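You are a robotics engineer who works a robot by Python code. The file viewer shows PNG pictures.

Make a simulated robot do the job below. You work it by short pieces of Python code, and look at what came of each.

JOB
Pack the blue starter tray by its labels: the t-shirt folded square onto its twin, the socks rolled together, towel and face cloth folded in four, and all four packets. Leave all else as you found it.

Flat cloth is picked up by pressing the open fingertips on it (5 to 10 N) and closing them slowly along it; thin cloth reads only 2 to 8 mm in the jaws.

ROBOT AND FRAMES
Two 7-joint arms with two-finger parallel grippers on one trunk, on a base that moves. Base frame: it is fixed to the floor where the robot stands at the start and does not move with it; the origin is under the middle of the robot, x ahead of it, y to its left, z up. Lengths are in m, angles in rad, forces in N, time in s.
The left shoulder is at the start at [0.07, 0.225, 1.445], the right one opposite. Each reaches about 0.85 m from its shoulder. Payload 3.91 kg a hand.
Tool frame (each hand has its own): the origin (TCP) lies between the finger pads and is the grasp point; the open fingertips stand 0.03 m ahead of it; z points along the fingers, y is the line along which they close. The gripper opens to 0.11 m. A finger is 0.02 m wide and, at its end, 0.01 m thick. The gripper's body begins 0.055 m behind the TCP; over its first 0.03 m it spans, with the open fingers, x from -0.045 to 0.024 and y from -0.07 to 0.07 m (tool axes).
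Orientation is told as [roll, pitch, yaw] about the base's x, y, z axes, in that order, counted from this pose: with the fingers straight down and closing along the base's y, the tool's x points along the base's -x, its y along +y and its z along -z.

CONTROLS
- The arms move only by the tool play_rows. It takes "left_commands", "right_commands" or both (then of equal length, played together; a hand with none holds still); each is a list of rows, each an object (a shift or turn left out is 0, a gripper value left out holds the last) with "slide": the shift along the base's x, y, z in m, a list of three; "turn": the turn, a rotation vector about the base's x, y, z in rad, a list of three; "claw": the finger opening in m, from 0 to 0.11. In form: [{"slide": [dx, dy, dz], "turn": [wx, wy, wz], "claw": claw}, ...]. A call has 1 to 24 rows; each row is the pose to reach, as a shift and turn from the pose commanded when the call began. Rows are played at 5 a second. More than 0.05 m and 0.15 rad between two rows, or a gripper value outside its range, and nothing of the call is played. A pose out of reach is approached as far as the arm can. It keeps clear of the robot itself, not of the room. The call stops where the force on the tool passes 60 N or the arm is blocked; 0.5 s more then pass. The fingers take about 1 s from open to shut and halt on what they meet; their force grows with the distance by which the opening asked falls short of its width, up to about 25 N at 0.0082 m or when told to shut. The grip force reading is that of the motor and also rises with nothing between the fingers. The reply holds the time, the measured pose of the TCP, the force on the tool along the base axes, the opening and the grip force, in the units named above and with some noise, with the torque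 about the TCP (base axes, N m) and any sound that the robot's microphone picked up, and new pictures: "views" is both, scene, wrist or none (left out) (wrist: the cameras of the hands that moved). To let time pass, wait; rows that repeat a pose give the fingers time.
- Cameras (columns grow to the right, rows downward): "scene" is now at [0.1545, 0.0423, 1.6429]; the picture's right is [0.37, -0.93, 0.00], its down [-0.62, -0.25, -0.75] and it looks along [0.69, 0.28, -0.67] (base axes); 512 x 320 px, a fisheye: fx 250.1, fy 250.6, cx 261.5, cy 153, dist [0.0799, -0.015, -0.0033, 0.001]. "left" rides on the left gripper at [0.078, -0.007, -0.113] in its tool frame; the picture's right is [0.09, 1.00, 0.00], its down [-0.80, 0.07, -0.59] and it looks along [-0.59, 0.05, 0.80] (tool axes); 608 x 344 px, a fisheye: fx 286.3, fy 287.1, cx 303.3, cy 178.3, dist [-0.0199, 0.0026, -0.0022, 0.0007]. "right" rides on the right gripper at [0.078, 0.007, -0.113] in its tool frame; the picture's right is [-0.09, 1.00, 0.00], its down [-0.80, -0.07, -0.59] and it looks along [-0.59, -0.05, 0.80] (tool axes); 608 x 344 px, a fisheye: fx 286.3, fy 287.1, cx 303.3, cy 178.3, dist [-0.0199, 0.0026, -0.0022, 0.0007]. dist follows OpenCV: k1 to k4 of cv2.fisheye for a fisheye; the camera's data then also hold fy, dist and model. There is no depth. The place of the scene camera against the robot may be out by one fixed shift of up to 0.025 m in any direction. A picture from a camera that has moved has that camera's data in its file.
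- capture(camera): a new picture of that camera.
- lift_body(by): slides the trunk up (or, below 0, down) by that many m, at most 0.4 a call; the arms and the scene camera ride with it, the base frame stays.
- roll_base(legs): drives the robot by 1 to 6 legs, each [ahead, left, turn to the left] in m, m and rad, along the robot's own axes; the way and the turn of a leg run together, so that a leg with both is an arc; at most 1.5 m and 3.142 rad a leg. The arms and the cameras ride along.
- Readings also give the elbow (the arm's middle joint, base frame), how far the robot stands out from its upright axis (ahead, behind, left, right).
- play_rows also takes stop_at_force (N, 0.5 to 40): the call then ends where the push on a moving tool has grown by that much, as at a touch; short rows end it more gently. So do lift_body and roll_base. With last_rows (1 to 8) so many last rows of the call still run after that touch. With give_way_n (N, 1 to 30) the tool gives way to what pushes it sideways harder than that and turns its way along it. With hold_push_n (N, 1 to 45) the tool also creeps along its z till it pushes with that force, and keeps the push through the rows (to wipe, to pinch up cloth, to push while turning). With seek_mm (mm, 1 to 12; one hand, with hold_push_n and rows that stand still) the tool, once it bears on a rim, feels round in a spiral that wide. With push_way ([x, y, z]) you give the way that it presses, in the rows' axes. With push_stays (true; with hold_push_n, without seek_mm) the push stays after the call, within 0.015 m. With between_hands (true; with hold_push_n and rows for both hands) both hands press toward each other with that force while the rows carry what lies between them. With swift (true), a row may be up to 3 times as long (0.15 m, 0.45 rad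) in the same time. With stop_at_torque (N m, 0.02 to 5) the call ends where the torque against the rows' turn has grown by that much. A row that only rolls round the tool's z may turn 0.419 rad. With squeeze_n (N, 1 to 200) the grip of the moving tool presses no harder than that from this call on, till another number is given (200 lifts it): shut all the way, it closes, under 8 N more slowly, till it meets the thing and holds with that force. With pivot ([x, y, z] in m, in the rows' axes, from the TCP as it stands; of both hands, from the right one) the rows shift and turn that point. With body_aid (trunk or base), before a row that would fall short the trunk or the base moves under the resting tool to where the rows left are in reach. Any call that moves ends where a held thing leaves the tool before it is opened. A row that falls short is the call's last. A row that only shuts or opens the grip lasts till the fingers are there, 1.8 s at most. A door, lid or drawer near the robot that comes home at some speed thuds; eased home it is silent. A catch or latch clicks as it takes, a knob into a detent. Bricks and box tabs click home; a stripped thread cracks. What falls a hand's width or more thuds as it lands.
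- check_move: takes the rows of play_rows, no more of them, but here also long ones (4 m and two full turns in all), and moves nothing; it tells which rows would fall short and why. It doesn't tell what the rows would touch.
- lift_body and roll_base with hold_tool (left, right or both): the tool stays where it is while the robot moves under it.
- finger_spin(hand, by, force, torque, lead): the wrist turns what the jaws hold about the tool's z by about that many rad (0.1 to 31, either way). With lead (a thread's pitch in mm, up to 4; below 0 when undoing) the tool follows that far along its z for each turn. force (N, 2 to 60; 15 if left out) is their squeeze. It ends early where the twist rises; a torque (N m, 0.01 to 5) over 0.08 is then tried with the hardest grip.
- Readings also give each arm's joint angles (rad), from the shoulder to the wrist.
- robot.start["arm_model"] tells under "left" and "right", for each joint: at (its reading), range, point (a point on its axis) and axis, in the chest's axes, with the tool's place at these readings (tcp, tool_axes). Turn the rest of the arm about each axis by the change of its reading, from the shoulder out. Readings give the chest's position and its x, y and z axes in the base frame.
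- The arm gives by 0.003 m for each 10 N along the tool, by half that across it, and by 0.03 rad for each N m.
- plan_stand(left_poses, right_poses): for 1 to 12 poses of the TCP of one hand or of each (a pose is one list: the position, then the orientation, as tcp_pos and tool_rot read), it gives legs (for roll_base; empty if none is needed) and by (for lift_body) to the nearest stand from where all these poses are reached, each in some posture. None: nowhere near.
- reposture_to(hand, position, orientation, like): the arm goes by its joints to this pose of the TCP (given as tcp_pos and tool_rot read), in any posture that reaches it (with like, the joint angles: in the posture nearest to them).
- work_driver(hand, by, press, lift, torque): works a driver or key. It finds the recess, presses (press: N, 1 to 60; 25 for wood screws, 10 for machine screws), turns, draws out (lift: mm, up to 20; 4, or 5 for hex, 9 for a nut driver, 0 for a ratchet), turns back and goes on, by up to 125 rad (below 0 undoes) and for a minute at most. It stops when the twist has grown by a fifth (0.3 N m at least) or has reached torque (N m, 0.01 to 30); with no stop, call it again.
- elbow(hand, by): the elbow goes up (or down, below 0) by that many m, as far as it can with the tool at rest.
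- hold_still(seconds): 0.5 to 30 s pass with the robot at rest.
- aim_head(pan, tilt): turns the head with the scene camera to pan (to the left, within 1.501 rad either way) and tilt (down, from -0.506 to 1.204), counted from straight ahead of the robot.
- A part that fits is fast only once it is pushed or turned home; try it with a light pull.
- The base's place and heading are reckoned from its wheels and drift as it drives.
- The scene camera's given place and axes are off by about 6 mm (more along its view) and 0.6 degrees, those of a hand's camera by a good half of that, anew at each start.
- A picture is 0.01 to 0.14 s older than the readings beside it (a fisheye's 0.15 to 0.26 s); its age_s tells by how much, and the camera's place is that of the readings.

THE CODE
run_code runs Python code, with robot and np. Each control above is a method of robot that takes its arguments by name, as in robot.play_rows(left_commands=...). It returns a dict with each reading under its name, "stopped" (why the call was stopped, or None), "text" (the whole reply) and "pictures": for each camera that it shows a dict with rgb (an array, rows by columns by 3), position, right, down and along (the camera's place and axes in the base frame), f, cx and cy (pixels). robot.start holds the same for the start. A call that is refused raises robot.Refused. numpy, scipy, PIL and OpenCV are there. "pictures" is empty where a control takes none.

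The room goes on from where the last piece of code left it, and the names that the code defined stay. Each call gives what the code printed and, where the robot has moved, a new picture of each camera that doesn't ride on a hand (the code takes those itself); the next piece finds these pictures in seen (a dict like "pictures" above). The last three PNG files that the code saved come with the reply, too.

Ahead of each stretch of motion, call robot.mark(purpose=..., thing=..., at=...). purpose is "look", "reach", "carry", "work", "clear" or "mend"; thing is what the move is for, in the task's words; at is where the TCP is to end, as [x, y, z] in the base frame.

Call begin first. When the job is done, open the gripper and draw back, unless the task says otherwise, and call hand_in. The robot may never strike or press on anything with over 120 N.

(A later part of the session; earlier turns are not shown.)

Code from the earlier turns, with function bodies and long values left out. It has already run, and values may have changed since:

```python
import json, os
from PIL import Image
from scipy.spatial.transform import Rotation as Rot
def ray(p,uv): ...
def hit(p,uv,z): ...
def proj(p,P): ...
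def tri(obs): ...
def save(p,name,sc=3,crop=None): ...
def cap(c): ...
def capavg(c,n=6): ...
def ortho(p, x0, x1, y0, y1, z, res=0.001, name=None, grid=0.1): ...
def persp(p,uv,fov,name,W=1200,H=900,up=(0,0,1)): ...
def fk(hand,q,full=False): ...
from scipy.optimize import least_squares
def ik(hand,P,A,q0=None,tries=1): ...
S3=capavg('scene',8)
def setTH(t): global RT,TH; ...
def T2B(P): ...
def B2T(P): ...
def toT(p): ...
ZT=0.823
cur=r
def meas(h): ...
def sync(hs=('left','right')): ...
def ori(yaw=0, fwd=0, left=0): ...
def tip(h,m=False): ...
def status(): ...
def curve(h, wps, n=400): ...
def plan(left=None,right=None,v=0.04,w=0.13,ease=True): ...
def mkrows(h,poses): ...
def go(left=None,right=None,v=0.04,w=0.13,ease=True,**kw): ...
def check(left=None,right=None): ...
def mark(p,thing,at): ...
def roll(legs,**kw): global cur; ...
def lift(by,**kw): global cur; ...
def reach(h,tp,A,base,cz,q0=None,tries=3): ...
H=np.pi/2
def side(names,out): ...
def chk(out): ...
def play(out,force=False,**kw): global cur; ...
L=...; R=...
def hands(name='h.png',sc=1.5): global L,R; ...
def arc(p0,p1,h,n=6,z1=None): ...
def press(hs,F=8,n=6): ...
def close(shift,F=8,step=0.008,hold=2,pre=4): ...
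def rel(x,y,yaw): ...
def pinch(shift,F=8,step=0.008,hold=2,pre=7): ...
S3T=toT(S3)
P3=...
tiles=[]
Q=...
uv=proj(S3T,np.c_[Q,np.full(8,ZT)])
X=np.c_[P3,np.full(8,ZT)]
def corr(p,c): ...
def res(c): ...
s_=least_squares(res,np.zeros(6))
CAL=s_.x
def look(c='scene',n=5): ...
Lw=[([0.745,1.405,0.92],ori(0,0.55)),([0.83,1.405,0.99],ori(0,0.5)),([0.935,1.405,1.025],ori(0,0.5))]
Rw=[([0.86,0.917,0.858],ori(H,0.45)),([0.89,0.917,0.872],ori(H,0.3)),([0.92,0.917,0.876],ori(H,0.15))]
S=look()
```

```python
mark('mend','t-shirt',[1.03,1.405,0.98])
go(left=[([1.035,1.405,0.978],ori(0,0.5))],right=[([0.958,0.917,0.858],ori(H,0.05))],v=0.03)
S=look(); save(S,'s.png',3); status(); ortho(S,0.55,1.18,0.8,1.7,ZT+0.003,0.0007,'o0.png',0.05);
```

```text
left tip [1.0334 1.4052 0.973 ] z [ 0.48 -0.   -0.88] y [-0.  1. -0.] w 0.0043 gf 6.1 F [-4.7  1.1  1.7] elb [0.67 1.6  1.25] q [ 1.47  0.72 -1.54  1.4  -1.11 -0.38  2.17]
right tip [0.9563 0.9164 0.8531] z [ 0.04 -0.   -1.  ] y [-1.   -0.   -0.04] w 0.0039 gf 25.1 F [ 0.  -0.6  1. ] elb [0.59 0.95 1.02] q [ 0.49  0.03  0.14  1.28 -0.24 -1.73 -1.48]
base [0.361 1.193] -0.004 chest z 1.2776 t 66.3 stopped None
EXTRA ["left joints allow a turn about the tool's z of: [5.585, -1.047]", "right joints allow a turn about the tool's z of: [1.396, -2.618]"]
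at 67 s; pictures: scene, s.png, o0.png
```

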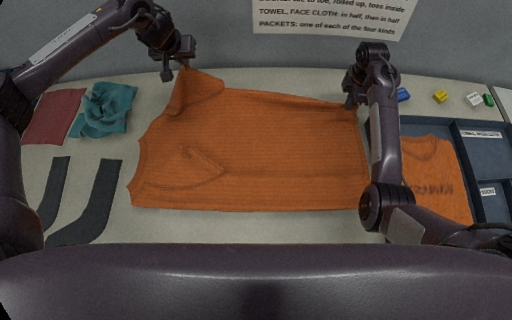

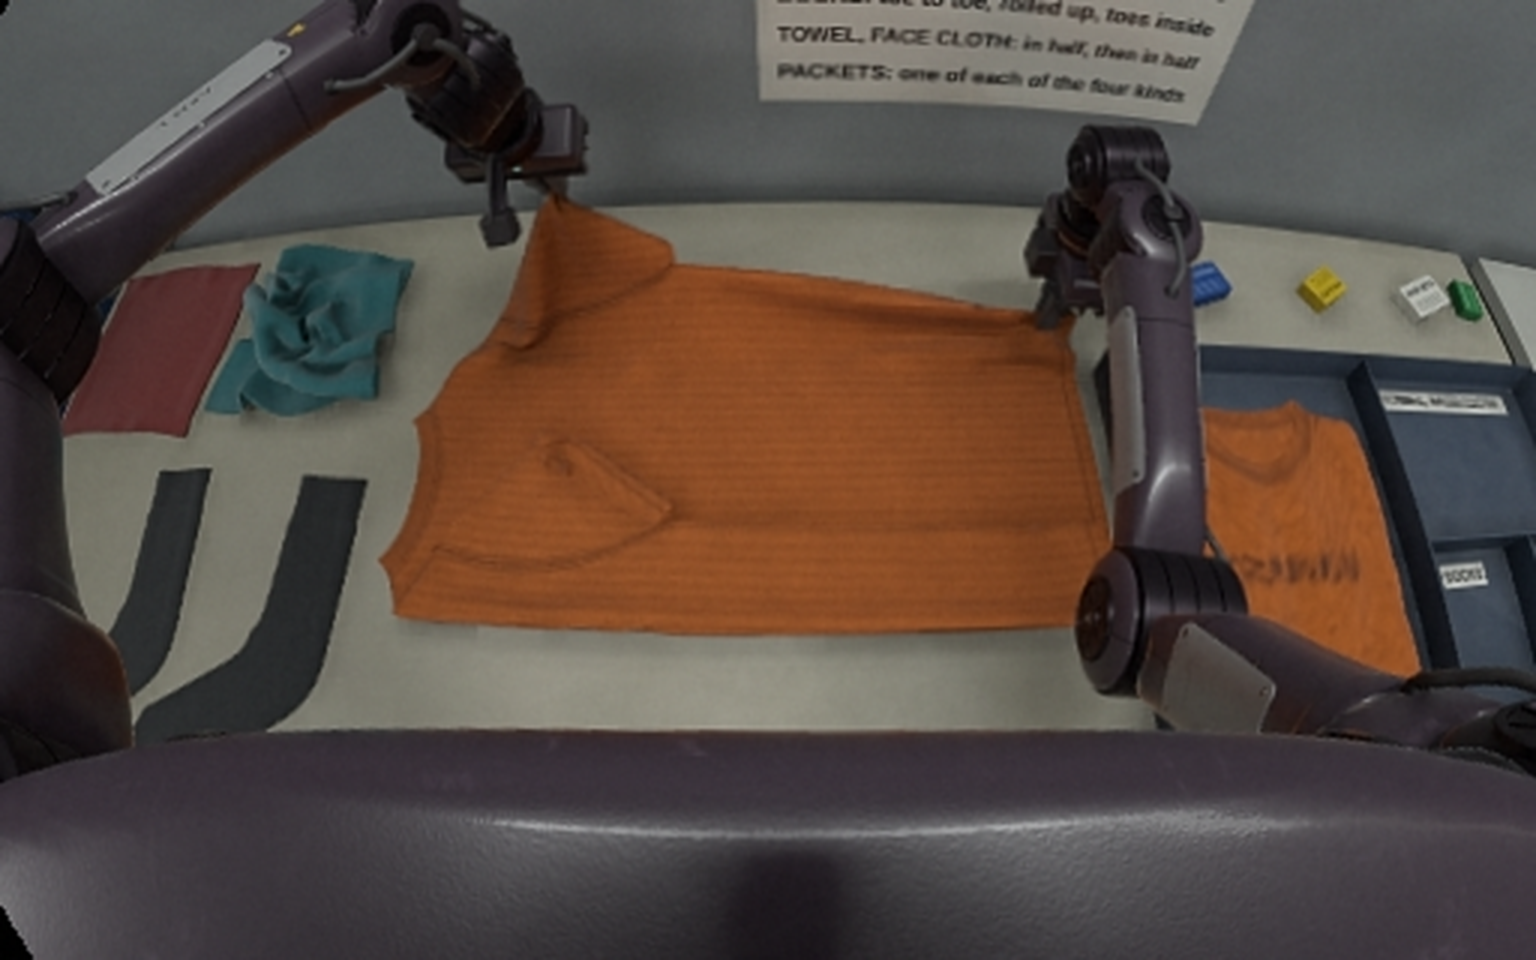

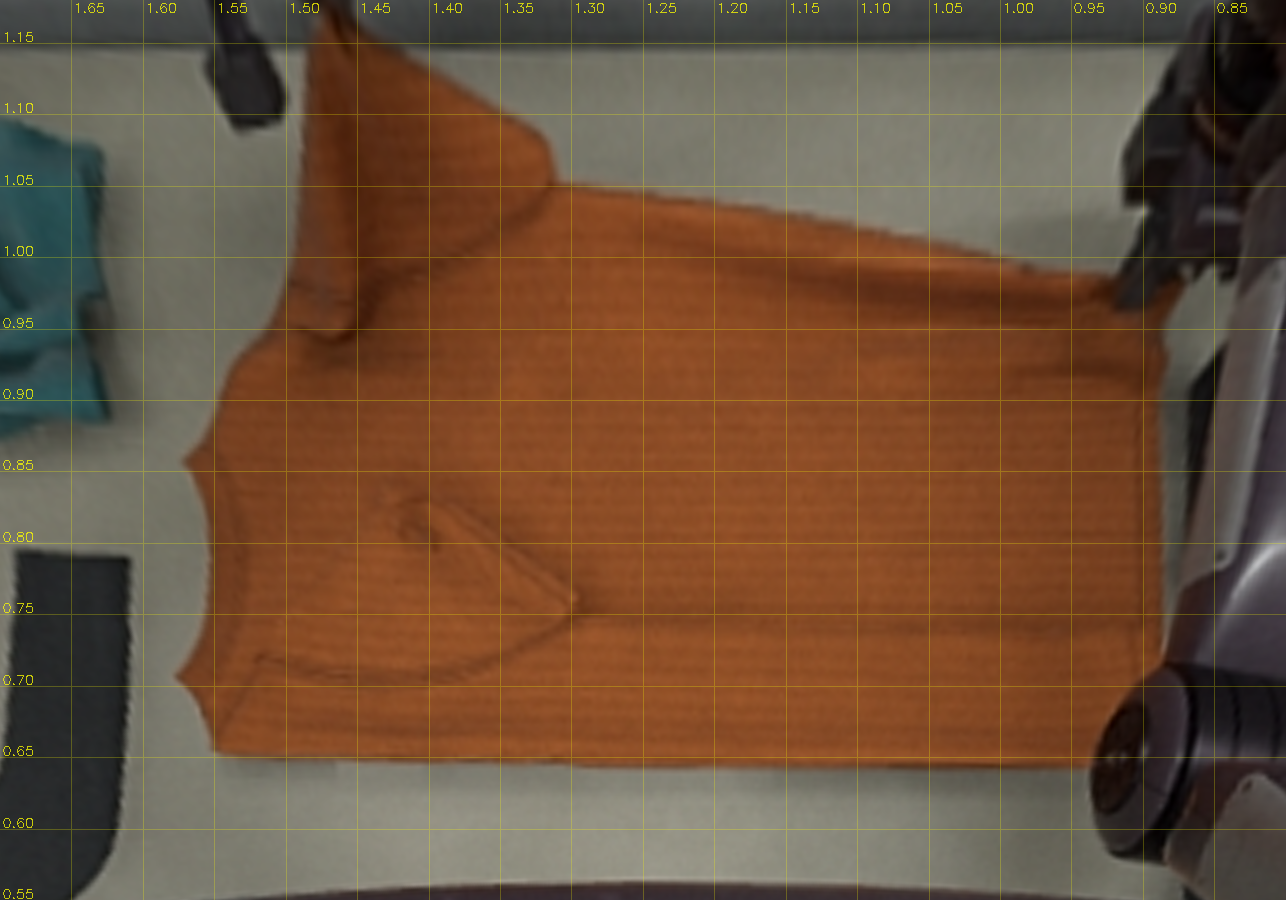

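```python
mark('work','t-shirt',[0.775,1.405,0.845])
Lw=[([0.95,1.405,0.99],ori(0,0.5)),([0.865,1.405,0.958],ori(0,0.5)),([0.80,1.405,0.895],ori(0,0.58)),([0.775,1.405,0.845],ori(0,0.7))]
Rw=[([0.925,0.917,0.866],ori(H,0.12)),([0.895,0.917,0.86],ori(H,0.28)),([0.872,0.917,0.847],ori(H,0.45)),([0.862,0.917,0.835],ori(H,0.6))]
go(left=Lw,right=Rw,v=0.03)
S=look(); status(); hands(); ortho(S,0.55,1.18,0.8,1.7,ZT+0.006,0.0007,'o0.png',0.05);
```

```text
left tip [0.773  1.4063 0.8409] z [ 0.64  0.01 -0.77] y [-0.    1.    0.01] w 0.0043 gf 5.6 F [0.2 3.1 3.6] elb [0.54 1.69 1.21] q [ 1.07  1.2  -2.08  2.22  0.18 -0.99  1.6 ]
right tip [0.8605 0.9168 0.831 ] z [ 0.56  0.   -0.83] y [-0.83  0.   -0.56] w 0.0043 gf 25.3 F [-0.3  0.3  1.4] elb [0.38 0.98 0.98] q [-0.22 -0.08  0.23  1.94 -0.28 -1.11 -1.53]
base [0.361 1.193] -0.004 chest z 1.2801 t 69.5 stopped None
EXTRA ["left joints allow a turn about the tool's z of: [4.887, -1.571]", "right joints allow a turn about the tool's z of: [0.175, -2.967]"]
at 70 s; pictures: scene, h.png, o0.png
```

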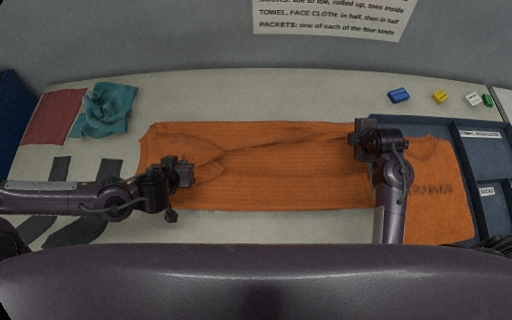

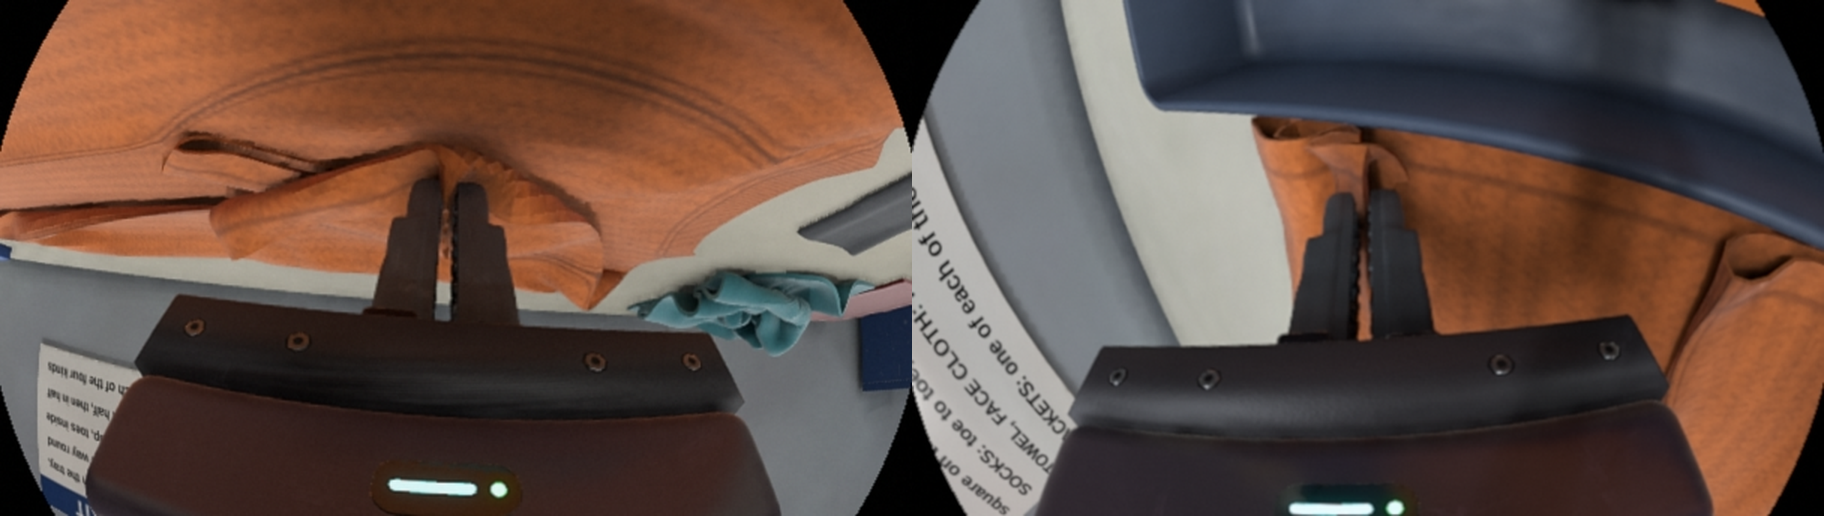

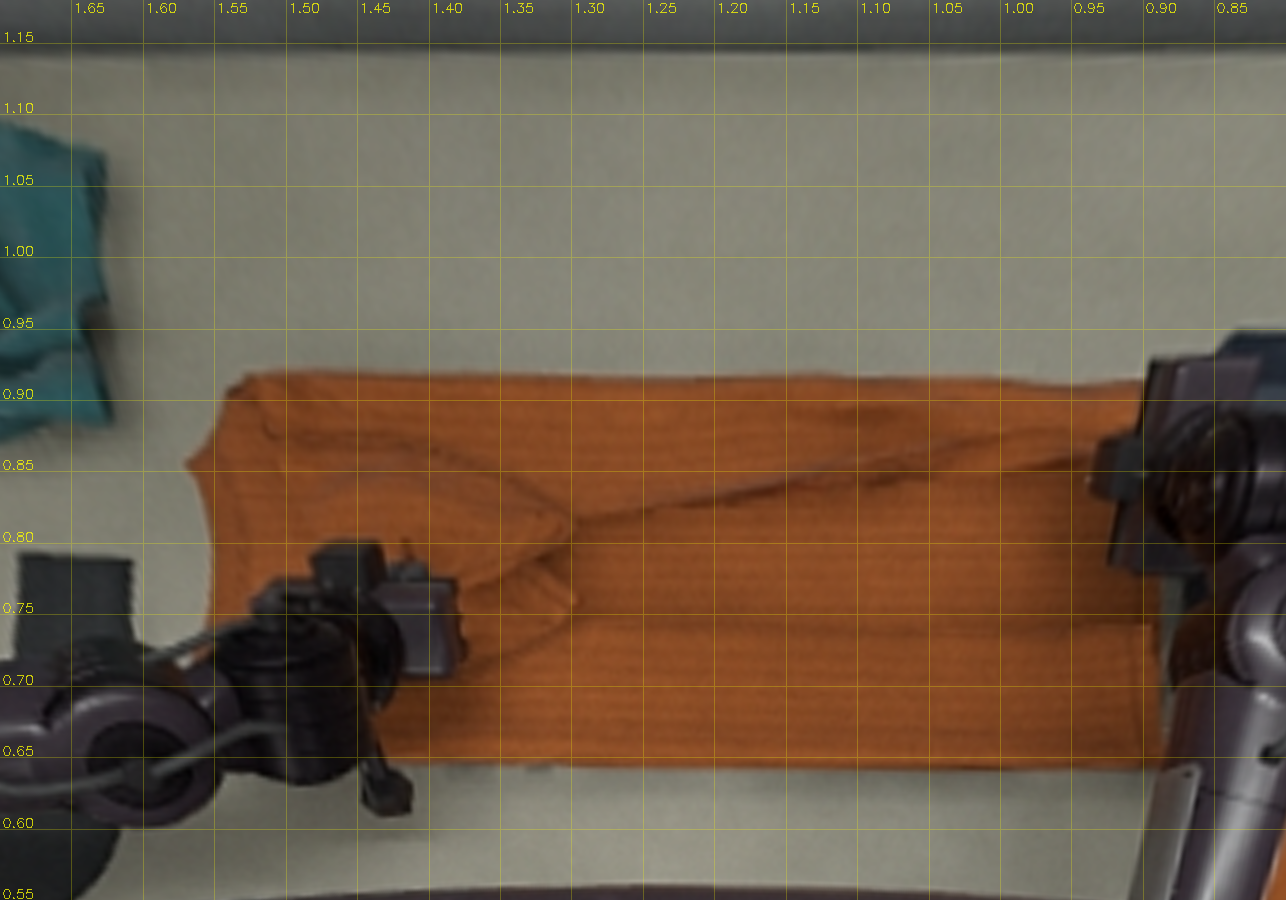

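```python
mark('clear','t-shirt',[0.70,1.405,0.90])
Rw=[([0.853,0.917,0.837],ori(H,0.3),0.018),([0.835,0.917,0.8335],ori(H,0),0.05),([0.79,0.917,0.8335],ori(H,0),0.05),([0.78,0.93,0.90],ori(H,0),0.05)]
Lw=[([0.773,1.405,0.846],ori(0,0.6),0.02),([0.765,1.405,0.846],ori(0,0.45),0.02),([0.715,1.405,0.846],ori(0,0.35),0.02),([0.70,1.42,0.91],ori(0,0.3),0.03)]
go(left=Lw,right=Rw,v=0.02); status()
hands(); S=look(); ortho(S,0.55,1.18,0.8,1.7,ZT+0.006,0.0007,'o0.png',0.05);
```

```text
left tip [0.6982 1.4212 0.9054] z [ 0.29  0.   -0.96] y [-0.  1.  0.] w 0.0304 gf 0.0 F [-2.9  0.9  1.2] elb [0.53 1.69 1.24] q [ 1.25  1.28 -1.66  2.44 -1.23 -0.63  2.64]
right tip [0.7769 0.9306 0.8936] z [-0.  0. -1.] y [-1.  0.  0.] w 0.0499 gf 0.1 F [-0.3 -1.1  1.2] elb [0.44 0.95 0.98] q [-0.03  0.05  0.05  2.04  0.12 -2.01 -1.73]
base [0.361 1.193] -0.004 chest z 1.2791 t 72.8 stopped None
EXTRA ["left joints allow a turn about the tool's z of: [5.585, -0.349]", "right joints allow a turn about the tool's z of: [0.0, 0.0]"]
at 73 s; pictures: scene, h.png, o0.png
```

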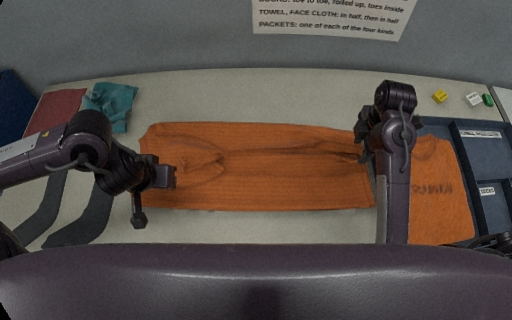

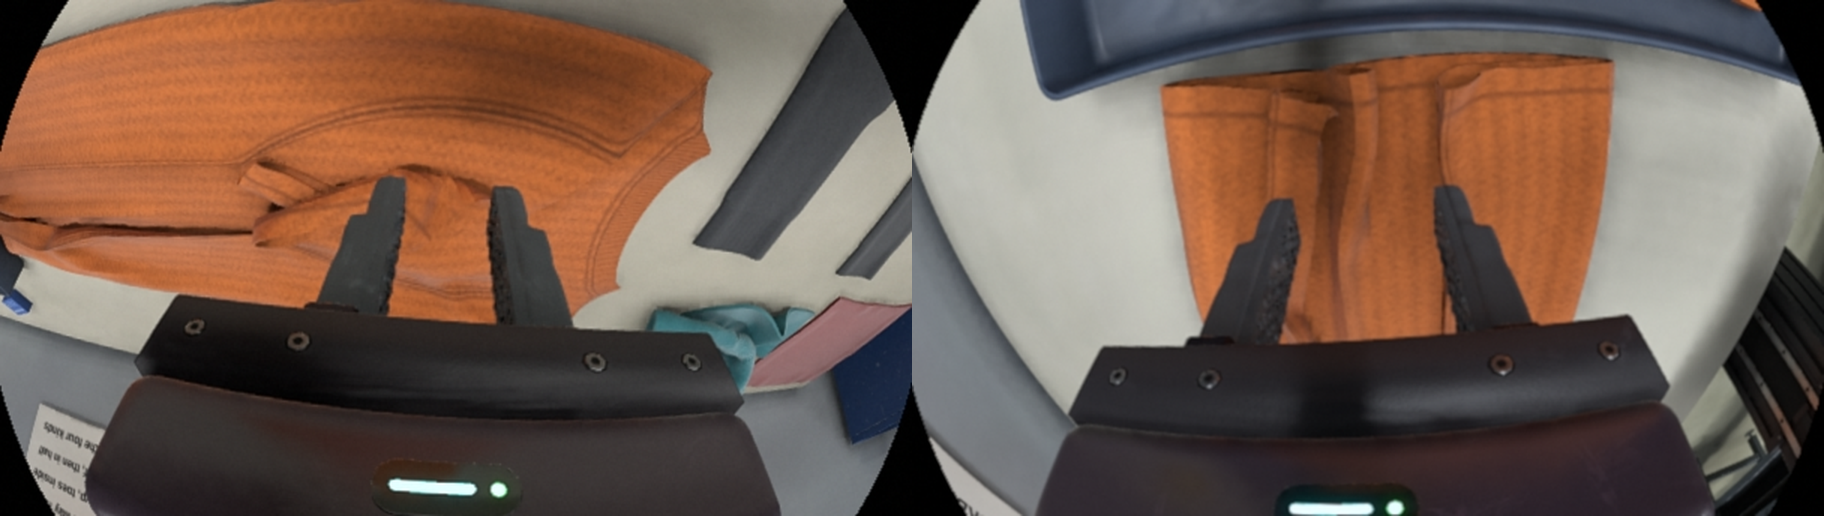

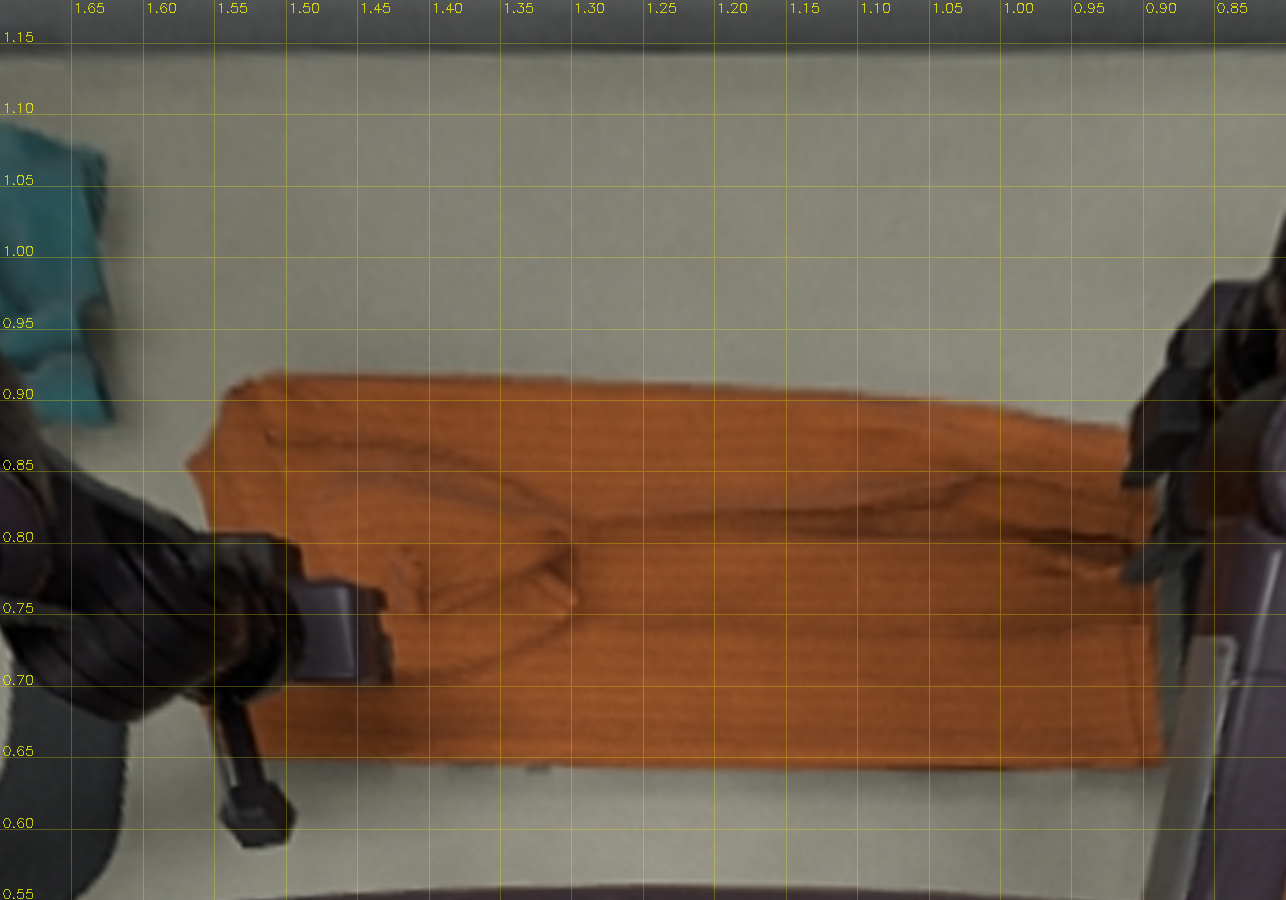

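```python
ortho(R,0.6,0.96,0.83,1.1,ZT+0.005,0.0004,'o1.png',0.02)
def trace(h,wps,base,cz,q0):
    q=q0
    for p,A in wps:
        e,q,el=reach(h,p,A,base,cz,q,1); print('  ',h,np.round(p,3),e,q,el)
qL=[0.3,0.1,0.5,1.4,0,-1.6,0.5]; qR=cur['right_joint angles']
for base,cz in (((0.36,1.0),1.40),):
    trace('left',[([0.85,0.903,ZT],ori(H)),([0.87,1.0,0.93],ori(H)),([0.88,1.11,1.04],ori(H,0.3))],base,cz,qL)
    trace('right',[([0.675,0.903,ZT],ori(H)),([0.675,1.0,0.93],ori(H)),([0.675,1.11,1.04],ori(H,0.3))],base,cz,qR)
    base=(0.36,1.38)
    trace('left',[([0.88,1.33,1.04],ori(H,0.3)),([0.88,1.53,0.85],ori(H,0,-0.4))],base,cz,qL)
    trace('right',[([0.675,1.33,1.04],ori(H,0.3)),([0.675,1.53,0.85],ori(H,0,-0.4))],base,cz,qR)
```

```text
left [0.85  0.903 0.823] 0.0 [ 0.51 -0.37 -0.54  0.65  0.06 -1.27  2.16] [0.58 1.1  1.17]
   left [0.87 1.   0.93] 0.0 [ 0.35 -0.18 -0.43  1.28 -0.01 -1.68  2.05] [0.54 1.16 1.13]
   left [0.88 1.11 1.04] 0.0 [ 0.18  0.02 -0.31  1.86 -0.07 -1.74  1.95] [0.5  1.22 1.11]
   right [0.675 0.903 0.823] 0.0 [-0.3   0.12 -0.51  1.76  0.34 -1.44 -1.39] [0.36 0.75 1.11]
   right [0.675 1.    0.93 ] 0.0 [-0.04  0.15 -0.87  1.9   0.35 -1.77 -1.04] [0.43 0.74 1.1 ]
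   right [0.675 1.11  1.04 ] 0.0 [ 0.39  0.04 -1.32  1.93  0.29 -1.93 -0.52] [0.55 0.78 1.12]
   left [0.88 1.33 1.04] 0.0 [ 0.48 -0.07 -0.86  1.54  0.6  -1.74  1.84] [0.58 1.57 1.14]
   left [0.88 1.53 0.85] 0.0 [ 0.33 -0.29  0.42  1.19  0.1  -1.52  1.17] [0.54 1.53 1.13]
   right [0.675 1.33  1.04 ] 0.0 [-0.05  0.41 -0.85  2.36 -0.03 -1.83 -0.61] [0.43 1.05 1.12]
   right [0.675 1.53  0.85 ] 0.0162 [ 0.33 -0.37 -1.16  0.91 -0.03 -1.72 -0.39] [0.52 1.28 1.14]
at 73 s; pictures: o1.png
```

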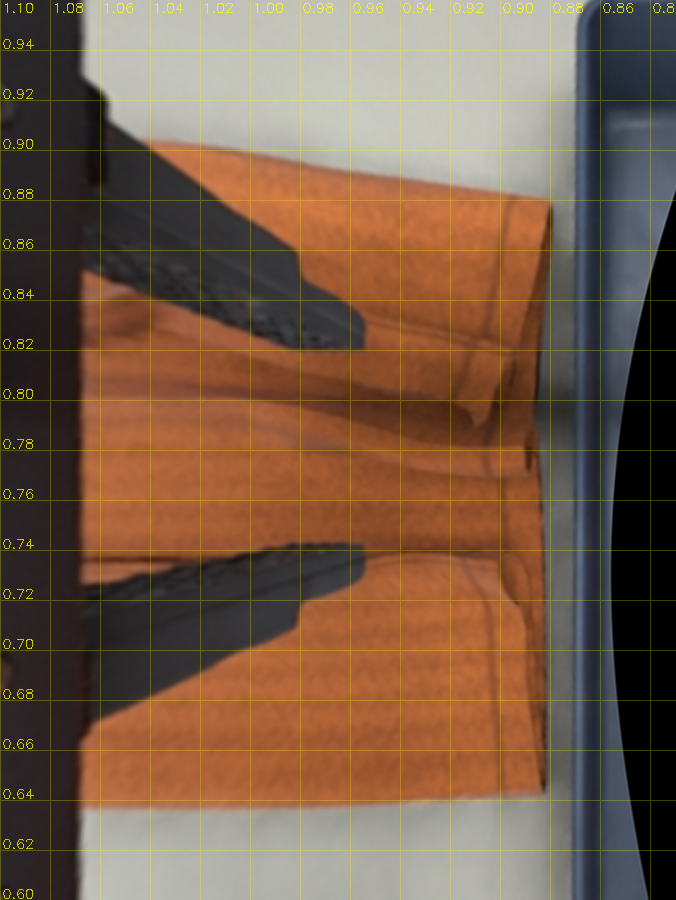

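```python
mark('reach','t-shirt',[0.85,0.90,ZT])
lift(0.11); roll([[0.0,-0.19,0]]); status()
Lw=[([0.80,1.08,0.97],ori(0.8,0.15),0.04),([0.85,0.905,0.89],ori(H),0.04)]
Rw=[([0.69,0.80,0.98],ori(H),0.04),([0.672,0.905,0.89],ori(H),0.04)]
o=plan(left=Lw,right=Rw); print(chk(o))
Lw2=[([0.80,1.08,0.97],ori(-0.8,0.15),0.04),([0.85,0.905,0.89],ori(-H),0.04)]
o2=plan(left=Lw2,right=Rw); print(chk(o2))
```

```text
left tip [0.6973 1.2358 1.014 ] z [ 0.29 -0.   -0.96] y [0. 1. 0.] w 0.0304 gf 0.1 F [-0.9  0.1  1.1] elb [0.53 1.51 1.35] q [ 1.24  1.28 -1.66  2.44 -1.22 -0.64  2.63]
right tip [0.7752 0.7444 1.004 ] z [-0. -0. -1.] y [-1.  0.  0.] w 0.0499 gf 0.0 F [-1.5 -1.2  0.2] elb [0.44 0.76 1.09] q [-0.03  0.04  0.05  2.03  0.11 -2.01 -1.73]
base [0.358 1.004] -0.006 chest z 1.3899 t 76.5 stopped None
left hand would fall short: row 3, 4, 5, 6, 7, 8, 9, 10, 11, 12, 13, 14 (row 3: joint 5, 7 at its end (1 is at the shoulder); short by 0.01 m and 0.052 rad; the last pose is in reach with the trunk moved by -0.2 m; with body_aid the robot looks for a place from which the rows are in reach)
every row is in reach
at 77 s; pictures: scene
```

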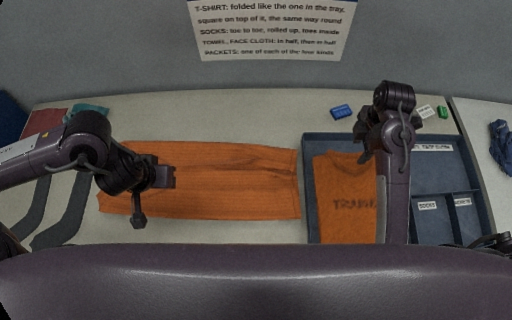

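```python
sh=np.array([0,-0.33,0])
Lf=[([0.85,0.90,ZT],ori(-H)),([0.86,0.94,0.91],ori(-H,0.1)),([0.87,1.02,1.0],ori(-H,0.25)),(np.array([0.875,1.44,0.92])+sh,ori(-H,0.1,-0.2)),(np.array([0.875,1.50,0.85])+sh,ori(-H,0,-0.35))]
Rf=[([0.672,0.90,ZT],ori(H)),([0.682,0.94,0.91],ori(H,0.1)),([0.692,1.02,1.0],ori(H,0.25)),(np.array([0.697,1.44,0.92])+sh,ori(H,0.1,-0.1)),(np.array([0.697,1.50,0.85])+sh,ori(H,0,-0.2))]
t=chk(plan(left=Lw2+Lf,right=Rw+Rf)); print(t)
play(o2); status(); hands()
a=ortho(L,0.72,0.96,0.83,1.05,ZT+0.005,0.0004,'oa.png',0.02); b=ortho(R,0.58,0.82,0.83,1.05,ZT+0.005,0.0004,'ob.png',0.02)
side(['oa.png','ob.png'],'o1.png')
```

```text
left hand would fall short: row 13, 14 (row 13: the arm would meet the robot's body; short by 0.038 m and 0.0 rad; another posture of the arm reaches the last pose; with body_aid the robot looks for a place from which the rows are in reach)
right hand would fall short: row 22, 23, 24 (row 22: the arm would meet the robot's body; short by 0.022 m and 0.035 rad; no clear posture reaches the last pose from here; it does with the base 0.0 m ahead and 0.1 to the left; it does with the tool turned by [0.524, 0.07, 0.0] rad about the base axes; with body_aid the robot looks for a place from which the rows are in reach)
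left tip [0.8495 0.9005 0.8904] z [ 0. -0. -1.] y [ 1. -0.  0.] w 0.0382 gf 0.1 F [-1.7  3.9  1. ] elb [0.7  1.12 1.3 ] q [ 1.29 -0.3  -2.    0.71 -1.14  0.07  1.1 ]
right tip [0.671  0.9014 0.8895] z [-0.  0. -1.] y [-1. -0.  0.] w 0.039 gf 0.2 F [-0.  -0.3 -0.2] elb [0.35 0.73 1.1 ] q [-0.32  0.18 -0.49  2.01  0.1  -1.64 -1.16]
base [0.358 1.004] -0.006 chest z 1.3902 t 80.5 stopped None
EXTRA ["left joints allow a turn about the tool's z of: [1.222, -2.618]", "right joints allow a turn about the tool's z of: [0.873, -2.618]"]
at 81 s; pictures: scene, h.png, o1.png
```

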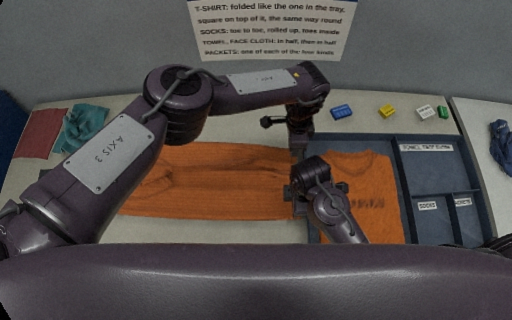

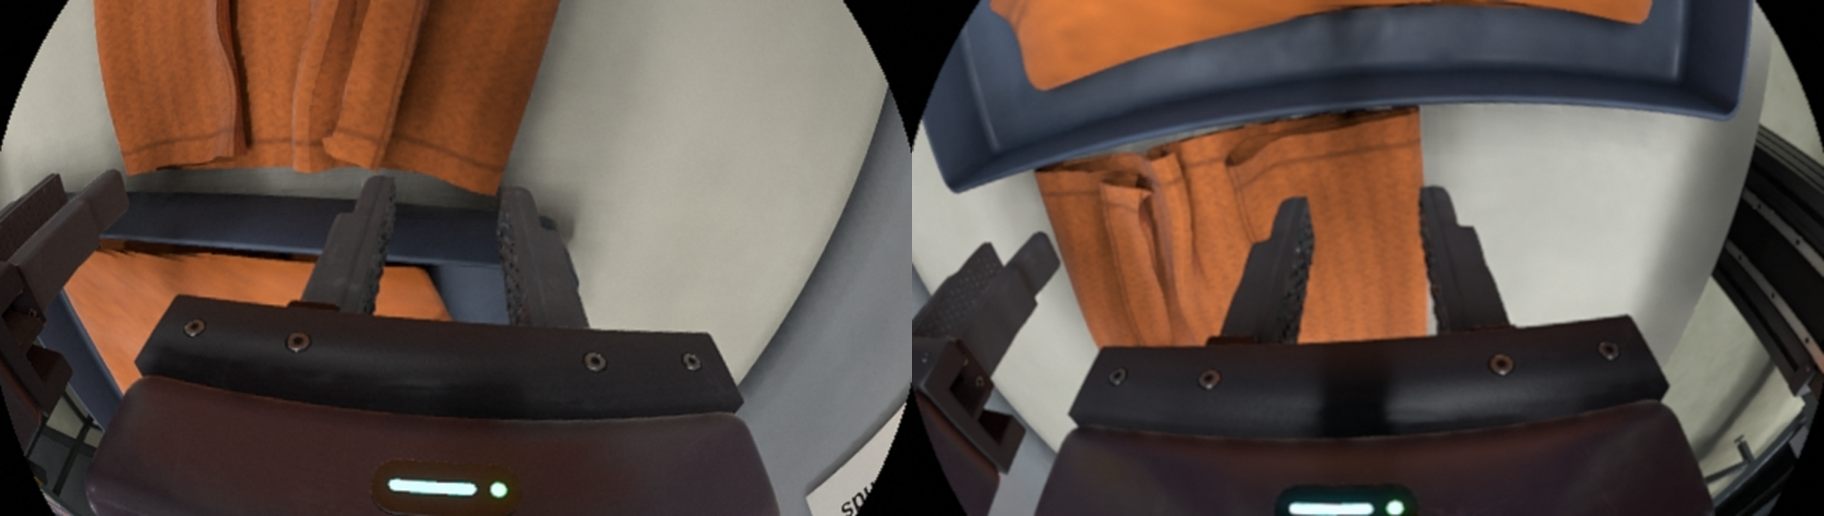

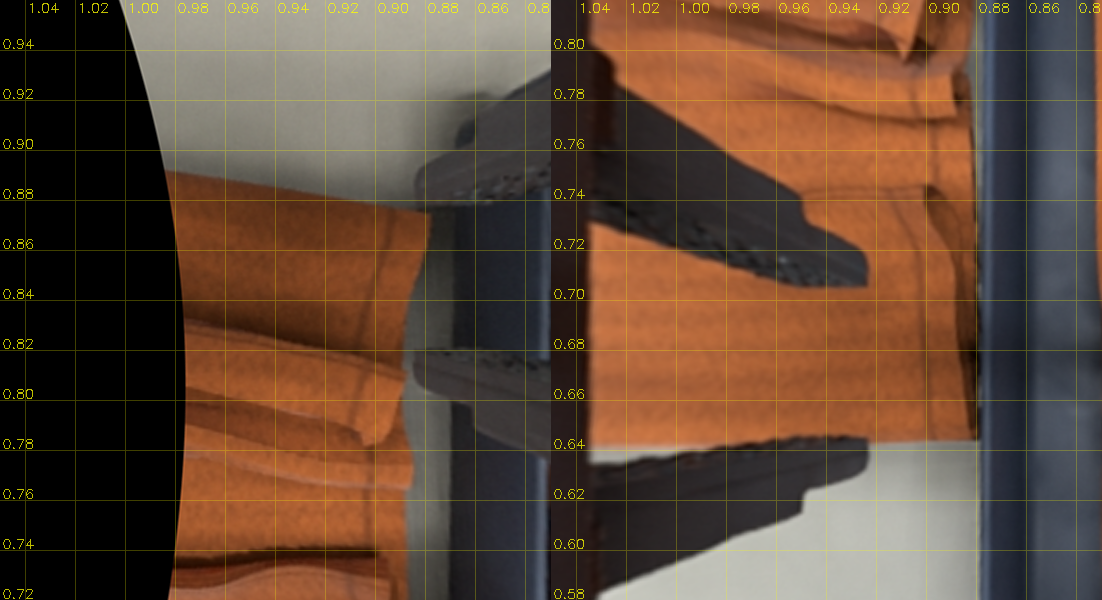

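```python
Lf=[([0.847,0.901,ZT],ori(-H)),([0.857,0.94,0.91],ori(-H,0.1)),([0.868,1.02,1.0],ori(-H,0.25))]
Rf=[([0.673,0.901,ZT],ori(H)),([0.683,0.94,0.91],ori(H,0.1)),([0.694,1.02,1.0],ori(H,0.25))]
print(chk(plan(left=Lf[:1],right=Rf[:1])))
print(chk(plan(left=Lf,right=Rf)))
for dy in (0.40,0.45):
  sh=np.array([0,-dy,0])
  L2=[(np.array([0.872,1.35,1.0])+sh,ori(-H,0.25)),(np.array([0.872,1.44,0.92])+sh,ori(-H,0.1,-0.2)),(np.array([0.872,1.50,0.85])+sh,ori(-H,0,-0.35))]
  R2=[(np.array([0.698,1.35,1.0])+sh,ori(H,0.25)),(np.array([0.698,1.44,0.92])+sh,ori(H,0.1,-0.1)),(np.array([0.698,1.50,0.85])+sh,ori(H,0,-0.2))]
  print(dy,chk(plan(left=L2,right=R2)))
```

```text
left hand would fall short: row 2, 3 (row 2: the arm would meet the robot's body; short by 0.032 m and 0.0 rad; the last pose is in reach with the trunk moved by -0.05 m; with body_aid the robot looks for a place from which the rows are in reach)
left hand would fall short: row 1, 2, 3 (row 1: the arm would meet the robot's body; short by 0.01 m and 0.0 rad; another posture of the arm reaches the last pose; with body_aid the robot looks for a place from which the rows are in reach)
0.4 right hand would fall short: row 11 (row 11: the arm would meet the robot's body; short by 0.011 m and 0.017 rad; no clear posture reaches the last pose from here; it does with the base 0.071 m ahead and 0.071 to the left; it does with the tool turned by [0.035, -0.262, 0.052] rad about the base axes; with body_aid the robot looks for a place from which the rows are in reach)
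0.45 every row is in reach
at 81 s; pictures: scene
```

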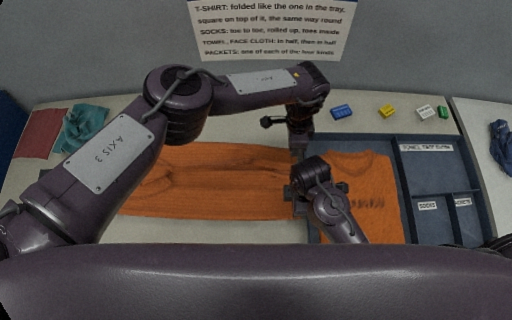

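```python
mark('reach','t-shirt',[0.847,0.901,ZT])
lift(-0.05); status()
Lf=[([0.847,0.901,ZT],ori(-H)),([0.857,0.93,0.91],ori(-H,0.1)),([0.868,0.99,0.99],ori(-H,0.3))]
Rf=[([0.673,0.901,ZT],ori(H)),([0.683,0.93,0.91],ori(H,0.15)),([0.694,0.99,0.99],ori(H,0.35))]
print(chk(plan(left=Lf[:1],right=Rf[:1])))
print(chk(plan(left=Lf,right=Rf)))
for dy in (0.40,0.45):
  sh=np.array([0,-dy,0])
  L2=[(np.array([0.872,1.44,0.92])+sh,ori(-H,0.1,-0.2)),(np.array([0.872,1.50,0.85])+sh,ori(-H,0,-0.35))]
  R2=[(np.array([0.698,1.44,0.92])+sh,ori(H,0.25,-0.05)),(np.array([0.698,1.50,0.85])+sh,ori(H,0.15,-0.1))]
  print(dy,chk(plan(left=Lf[1:]+L2,right=Rf[1:]+R2)))
```

```text
left tip [0.8495 0.9009 0.8415] z [ 0. -0. -1.] y [ 1. -0.  0.] w 0.0382 gf 0.1 F [-2.  -0.1  0.7] elb [0.7  1.12 1.26] q [ 1.3  -0.3  -2.02  0.72 -1.13  0.08  1.11]
right tip [0.6713 0.9016 0.8398] z [-0.  0. -1.] y [-1. -0.  0.] w 0.039 gf 0.1 F [-1.1 -0.1  0.2] elb [0.35 0.73 1.05] q [-0.32  0.18 -0.49  2.01  0.12 -1.65 -1.17]
base [0.358 1.004] -0.006 chest z 1.34 t 81.7 stopped None
every row is in reach
right hand would fall short: row 7 (row 7: the arm would meet the robot's body; short by 0.018 m and 0.035 rad; another posture of the arm reaches the last pose; with body_aid the robot looks for a place from which the rows are in reach)
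0.4 right hand would fall short: row 6 (row 6: the arm would meet the robot's body; short by 0.01 m and 0.0 rad; another posture of the arm reaches the last pose; with body_aid the robot looks for a place from which the rows are in reach)
0.45 every row is in reach
at 82 s; pictures: scene
```

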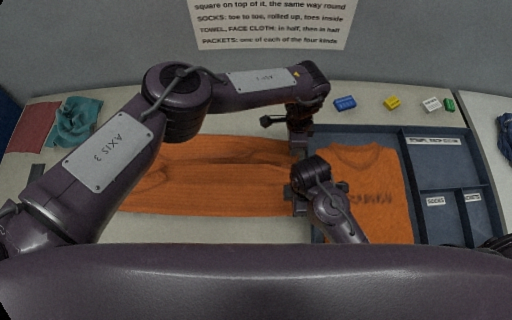

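```python
go(left=[([0.847,0.901,0.832],)],right=[([0.673,0.901,0.832],)])
mark('work','t-shirt',[0.847,0.901,ZT])
pinch({'left':[0,0,0],'right':[0,0,0]},F=9); status(); hands(sc=1.5)
```

```text
left tip [0.8463 0.9008 0.825 ] z [ 0. -0. -1.] y [ 1. -0.  0.] w 0.0078 gf 11.1 F [-2.2  1.6  8.4] elb [0.69 1.11 1.25] q [ 1.25 -0.33 -2.04  0.66 -1.11  0.09  1.09]
right tip [0.6737 0.9013 0.8245] z [ 0.  0. -1.] y [-1.  0. -0.] w 0.0051 gf 4.4 F [-1.1 -1.1 10.1] elb [0.35 0.73 1.05] q [-0.31  0.18 -0.48  1.96  0.11 -1.6  -1.18]
base [0.358 1.004] -0.006 chest z 1.3401 t 92.0 stopped None
EXTRA ["left joints allow a turn about the tool's z of: [0.524, -2.618]", "right joints allow a turn about the tool's z of: [5.061, -2.793]"]
at 92 s; pictures: scene, h.png
```

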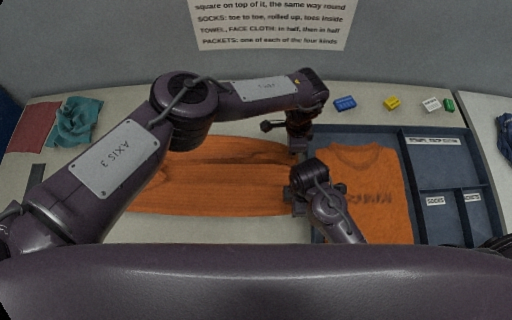

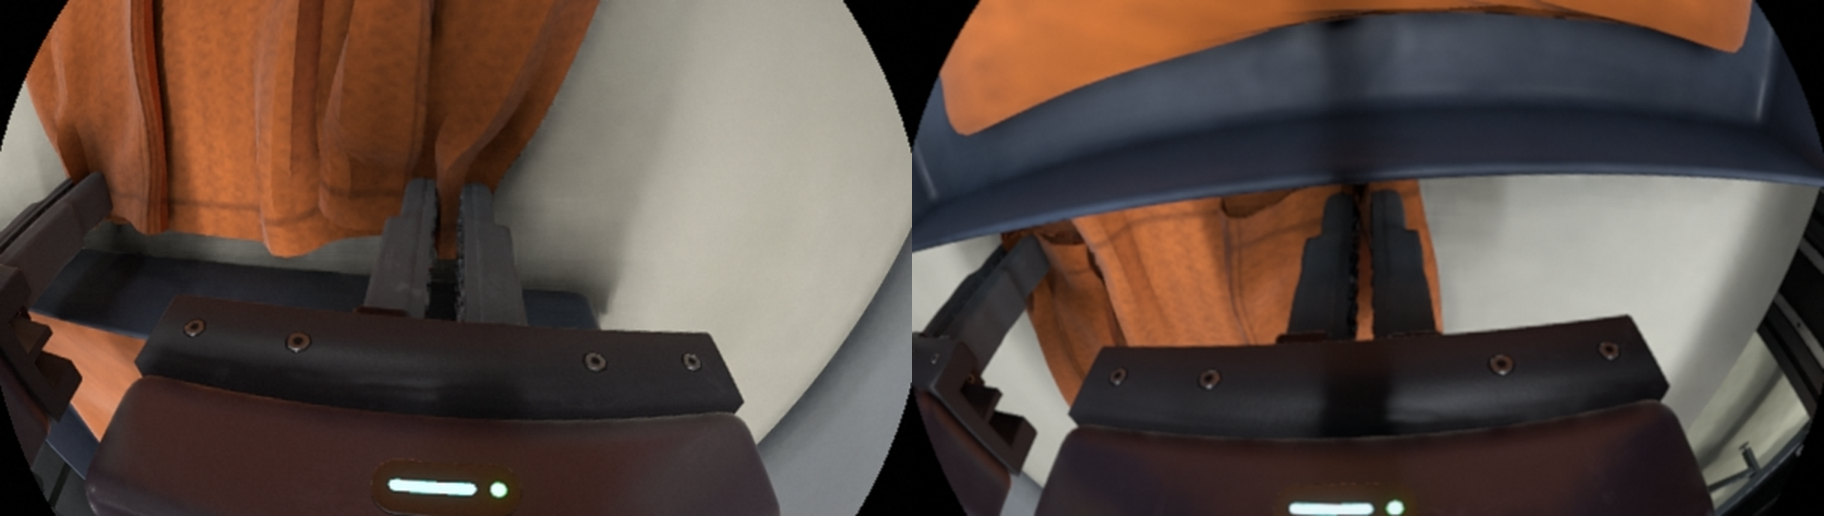

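```python
mark('work','t-shirt',[0.88,1.47,0.85])
go(left=[([0.855,0.93,0.865],ori(-H)),([0.878,1.01,0.90],ori(-H,0.1))],right=[([0.67,0.93,0.865],ori(H,0.05)),([0.665,1.01,0.90],ori(H,0.2))],v=0.03)
lift(0.09); status(); hands(); S=look(); save(S,'s.png',3)
```

```text
left tip [0.879  1.0112 0.9859] z [ 0.09 -0.   -1.  ] y [ 1.   -0.    0.09] w 0.0074 gf 9.8 F [-3.4  1.8 -0.1] elb [0.73 1.25 1.39] q [ 1.47  0.14 -1.94  1.27 -1.13 -0.08  1.16]
right tip [0.6646 1.0104 0.9844] z [ 0.19  0.   -0.98] y [-0.98 -0.   -0.19] w 0.0043 gf 2.9 F [ 0.  -0.7 -0.2] elb [0.45 0.7  1.14] q [ 0.04  0.32 -1.06  2.05  0.16 -1.7  -0.65]
base [0.358 1.004] -0.006 chest z 1.4302 t 96.1 stopped None
at 97 s; pictures: scene, h.png, s.png
```

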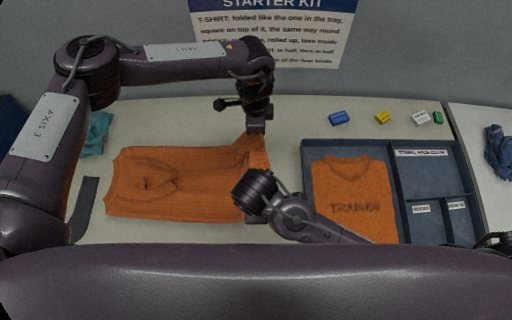

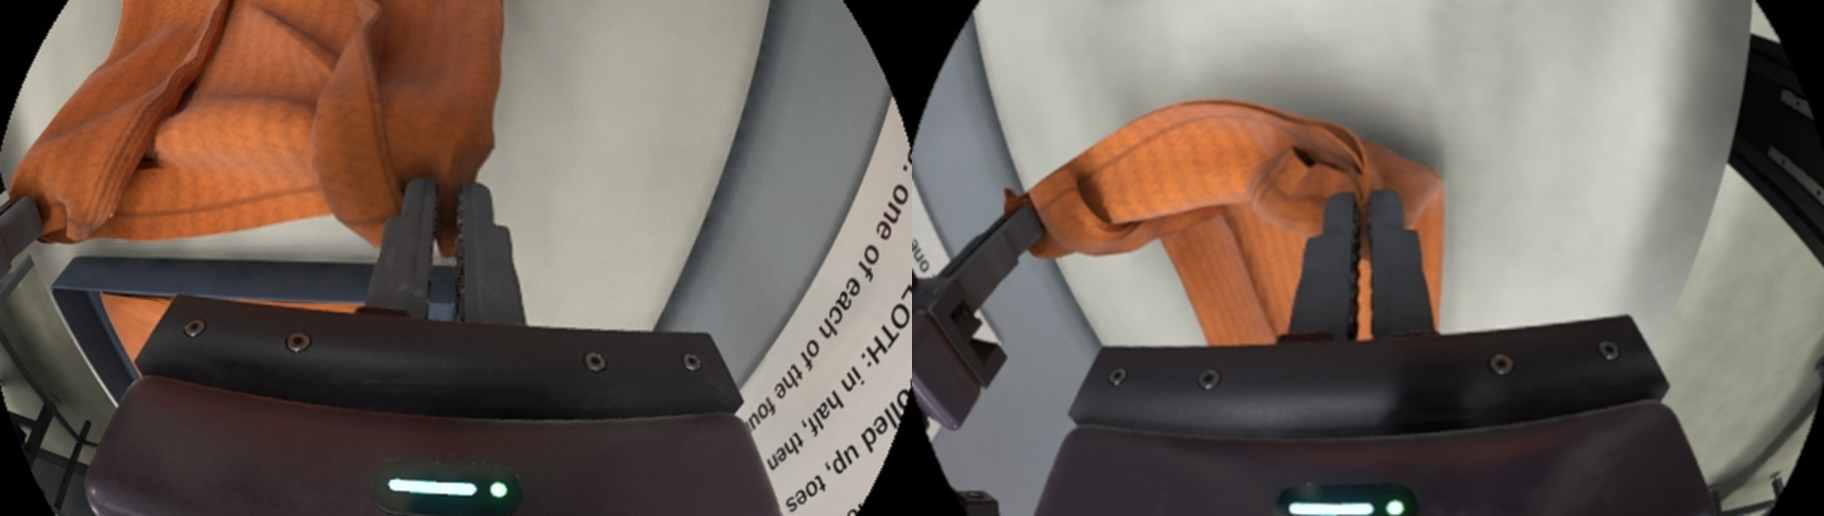

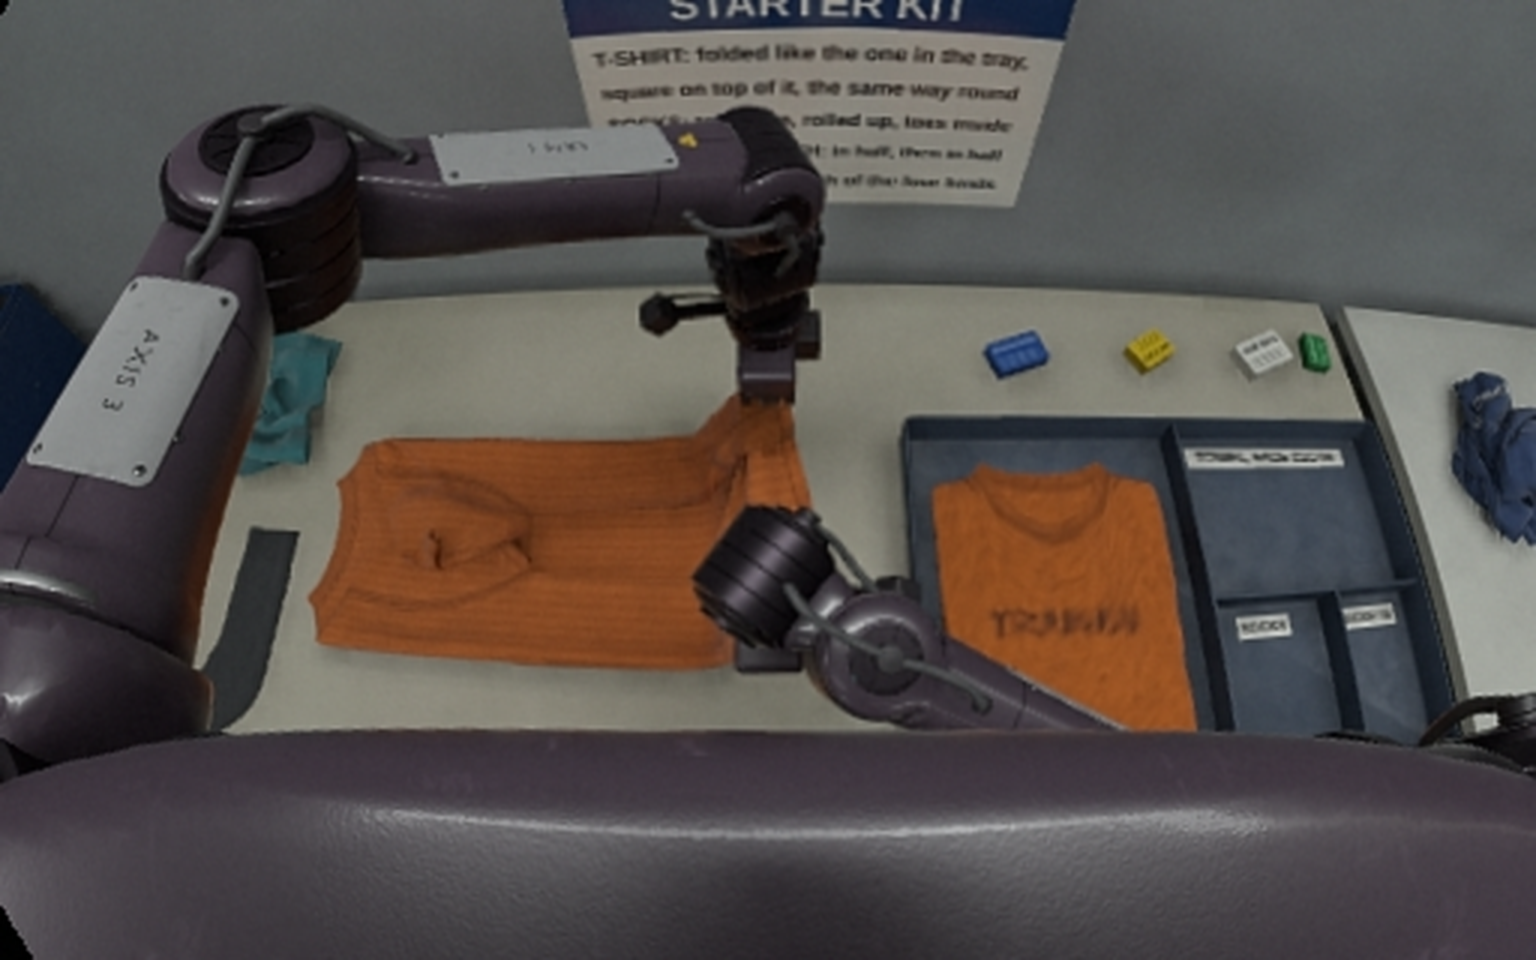

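```python
mark('work','t-shirt',[0.88,1.47,0.85])
roll([[0.0,0.32,0]]); status(); hands(); S=look(); save(S,'s.png',3)
```

```text
left tip [0.8825 1.3351 0.9866] z [ 0.09 -0.01 -1.  ] y [ 1.   -0.    0.09] w 0.0074 gf 9.7 F [-1.9  2.3  0.7] elb [0.73 1.57 1.39] q [ 1.47  0.13 -1.94  1.27 -1.13 -0.08  1.16]
right tip [0.6681 1.3349 0.9853] z [ 0.19 -0.   -0.98] y [-0.98 -0.   -0.19] w 0.0043 gf 3.1 F [-0.9 -1.3  0.1] elb [0.45 1.02 1.14] q [ 0.04  0.32 -1.06  2.06  0.16 -1.7  -0.65]
base [0.364 1.325] -0.01 chest z 1.4302 t 99.2 stopped None
at 100 s; pictures: scene, h.png, s.png
```

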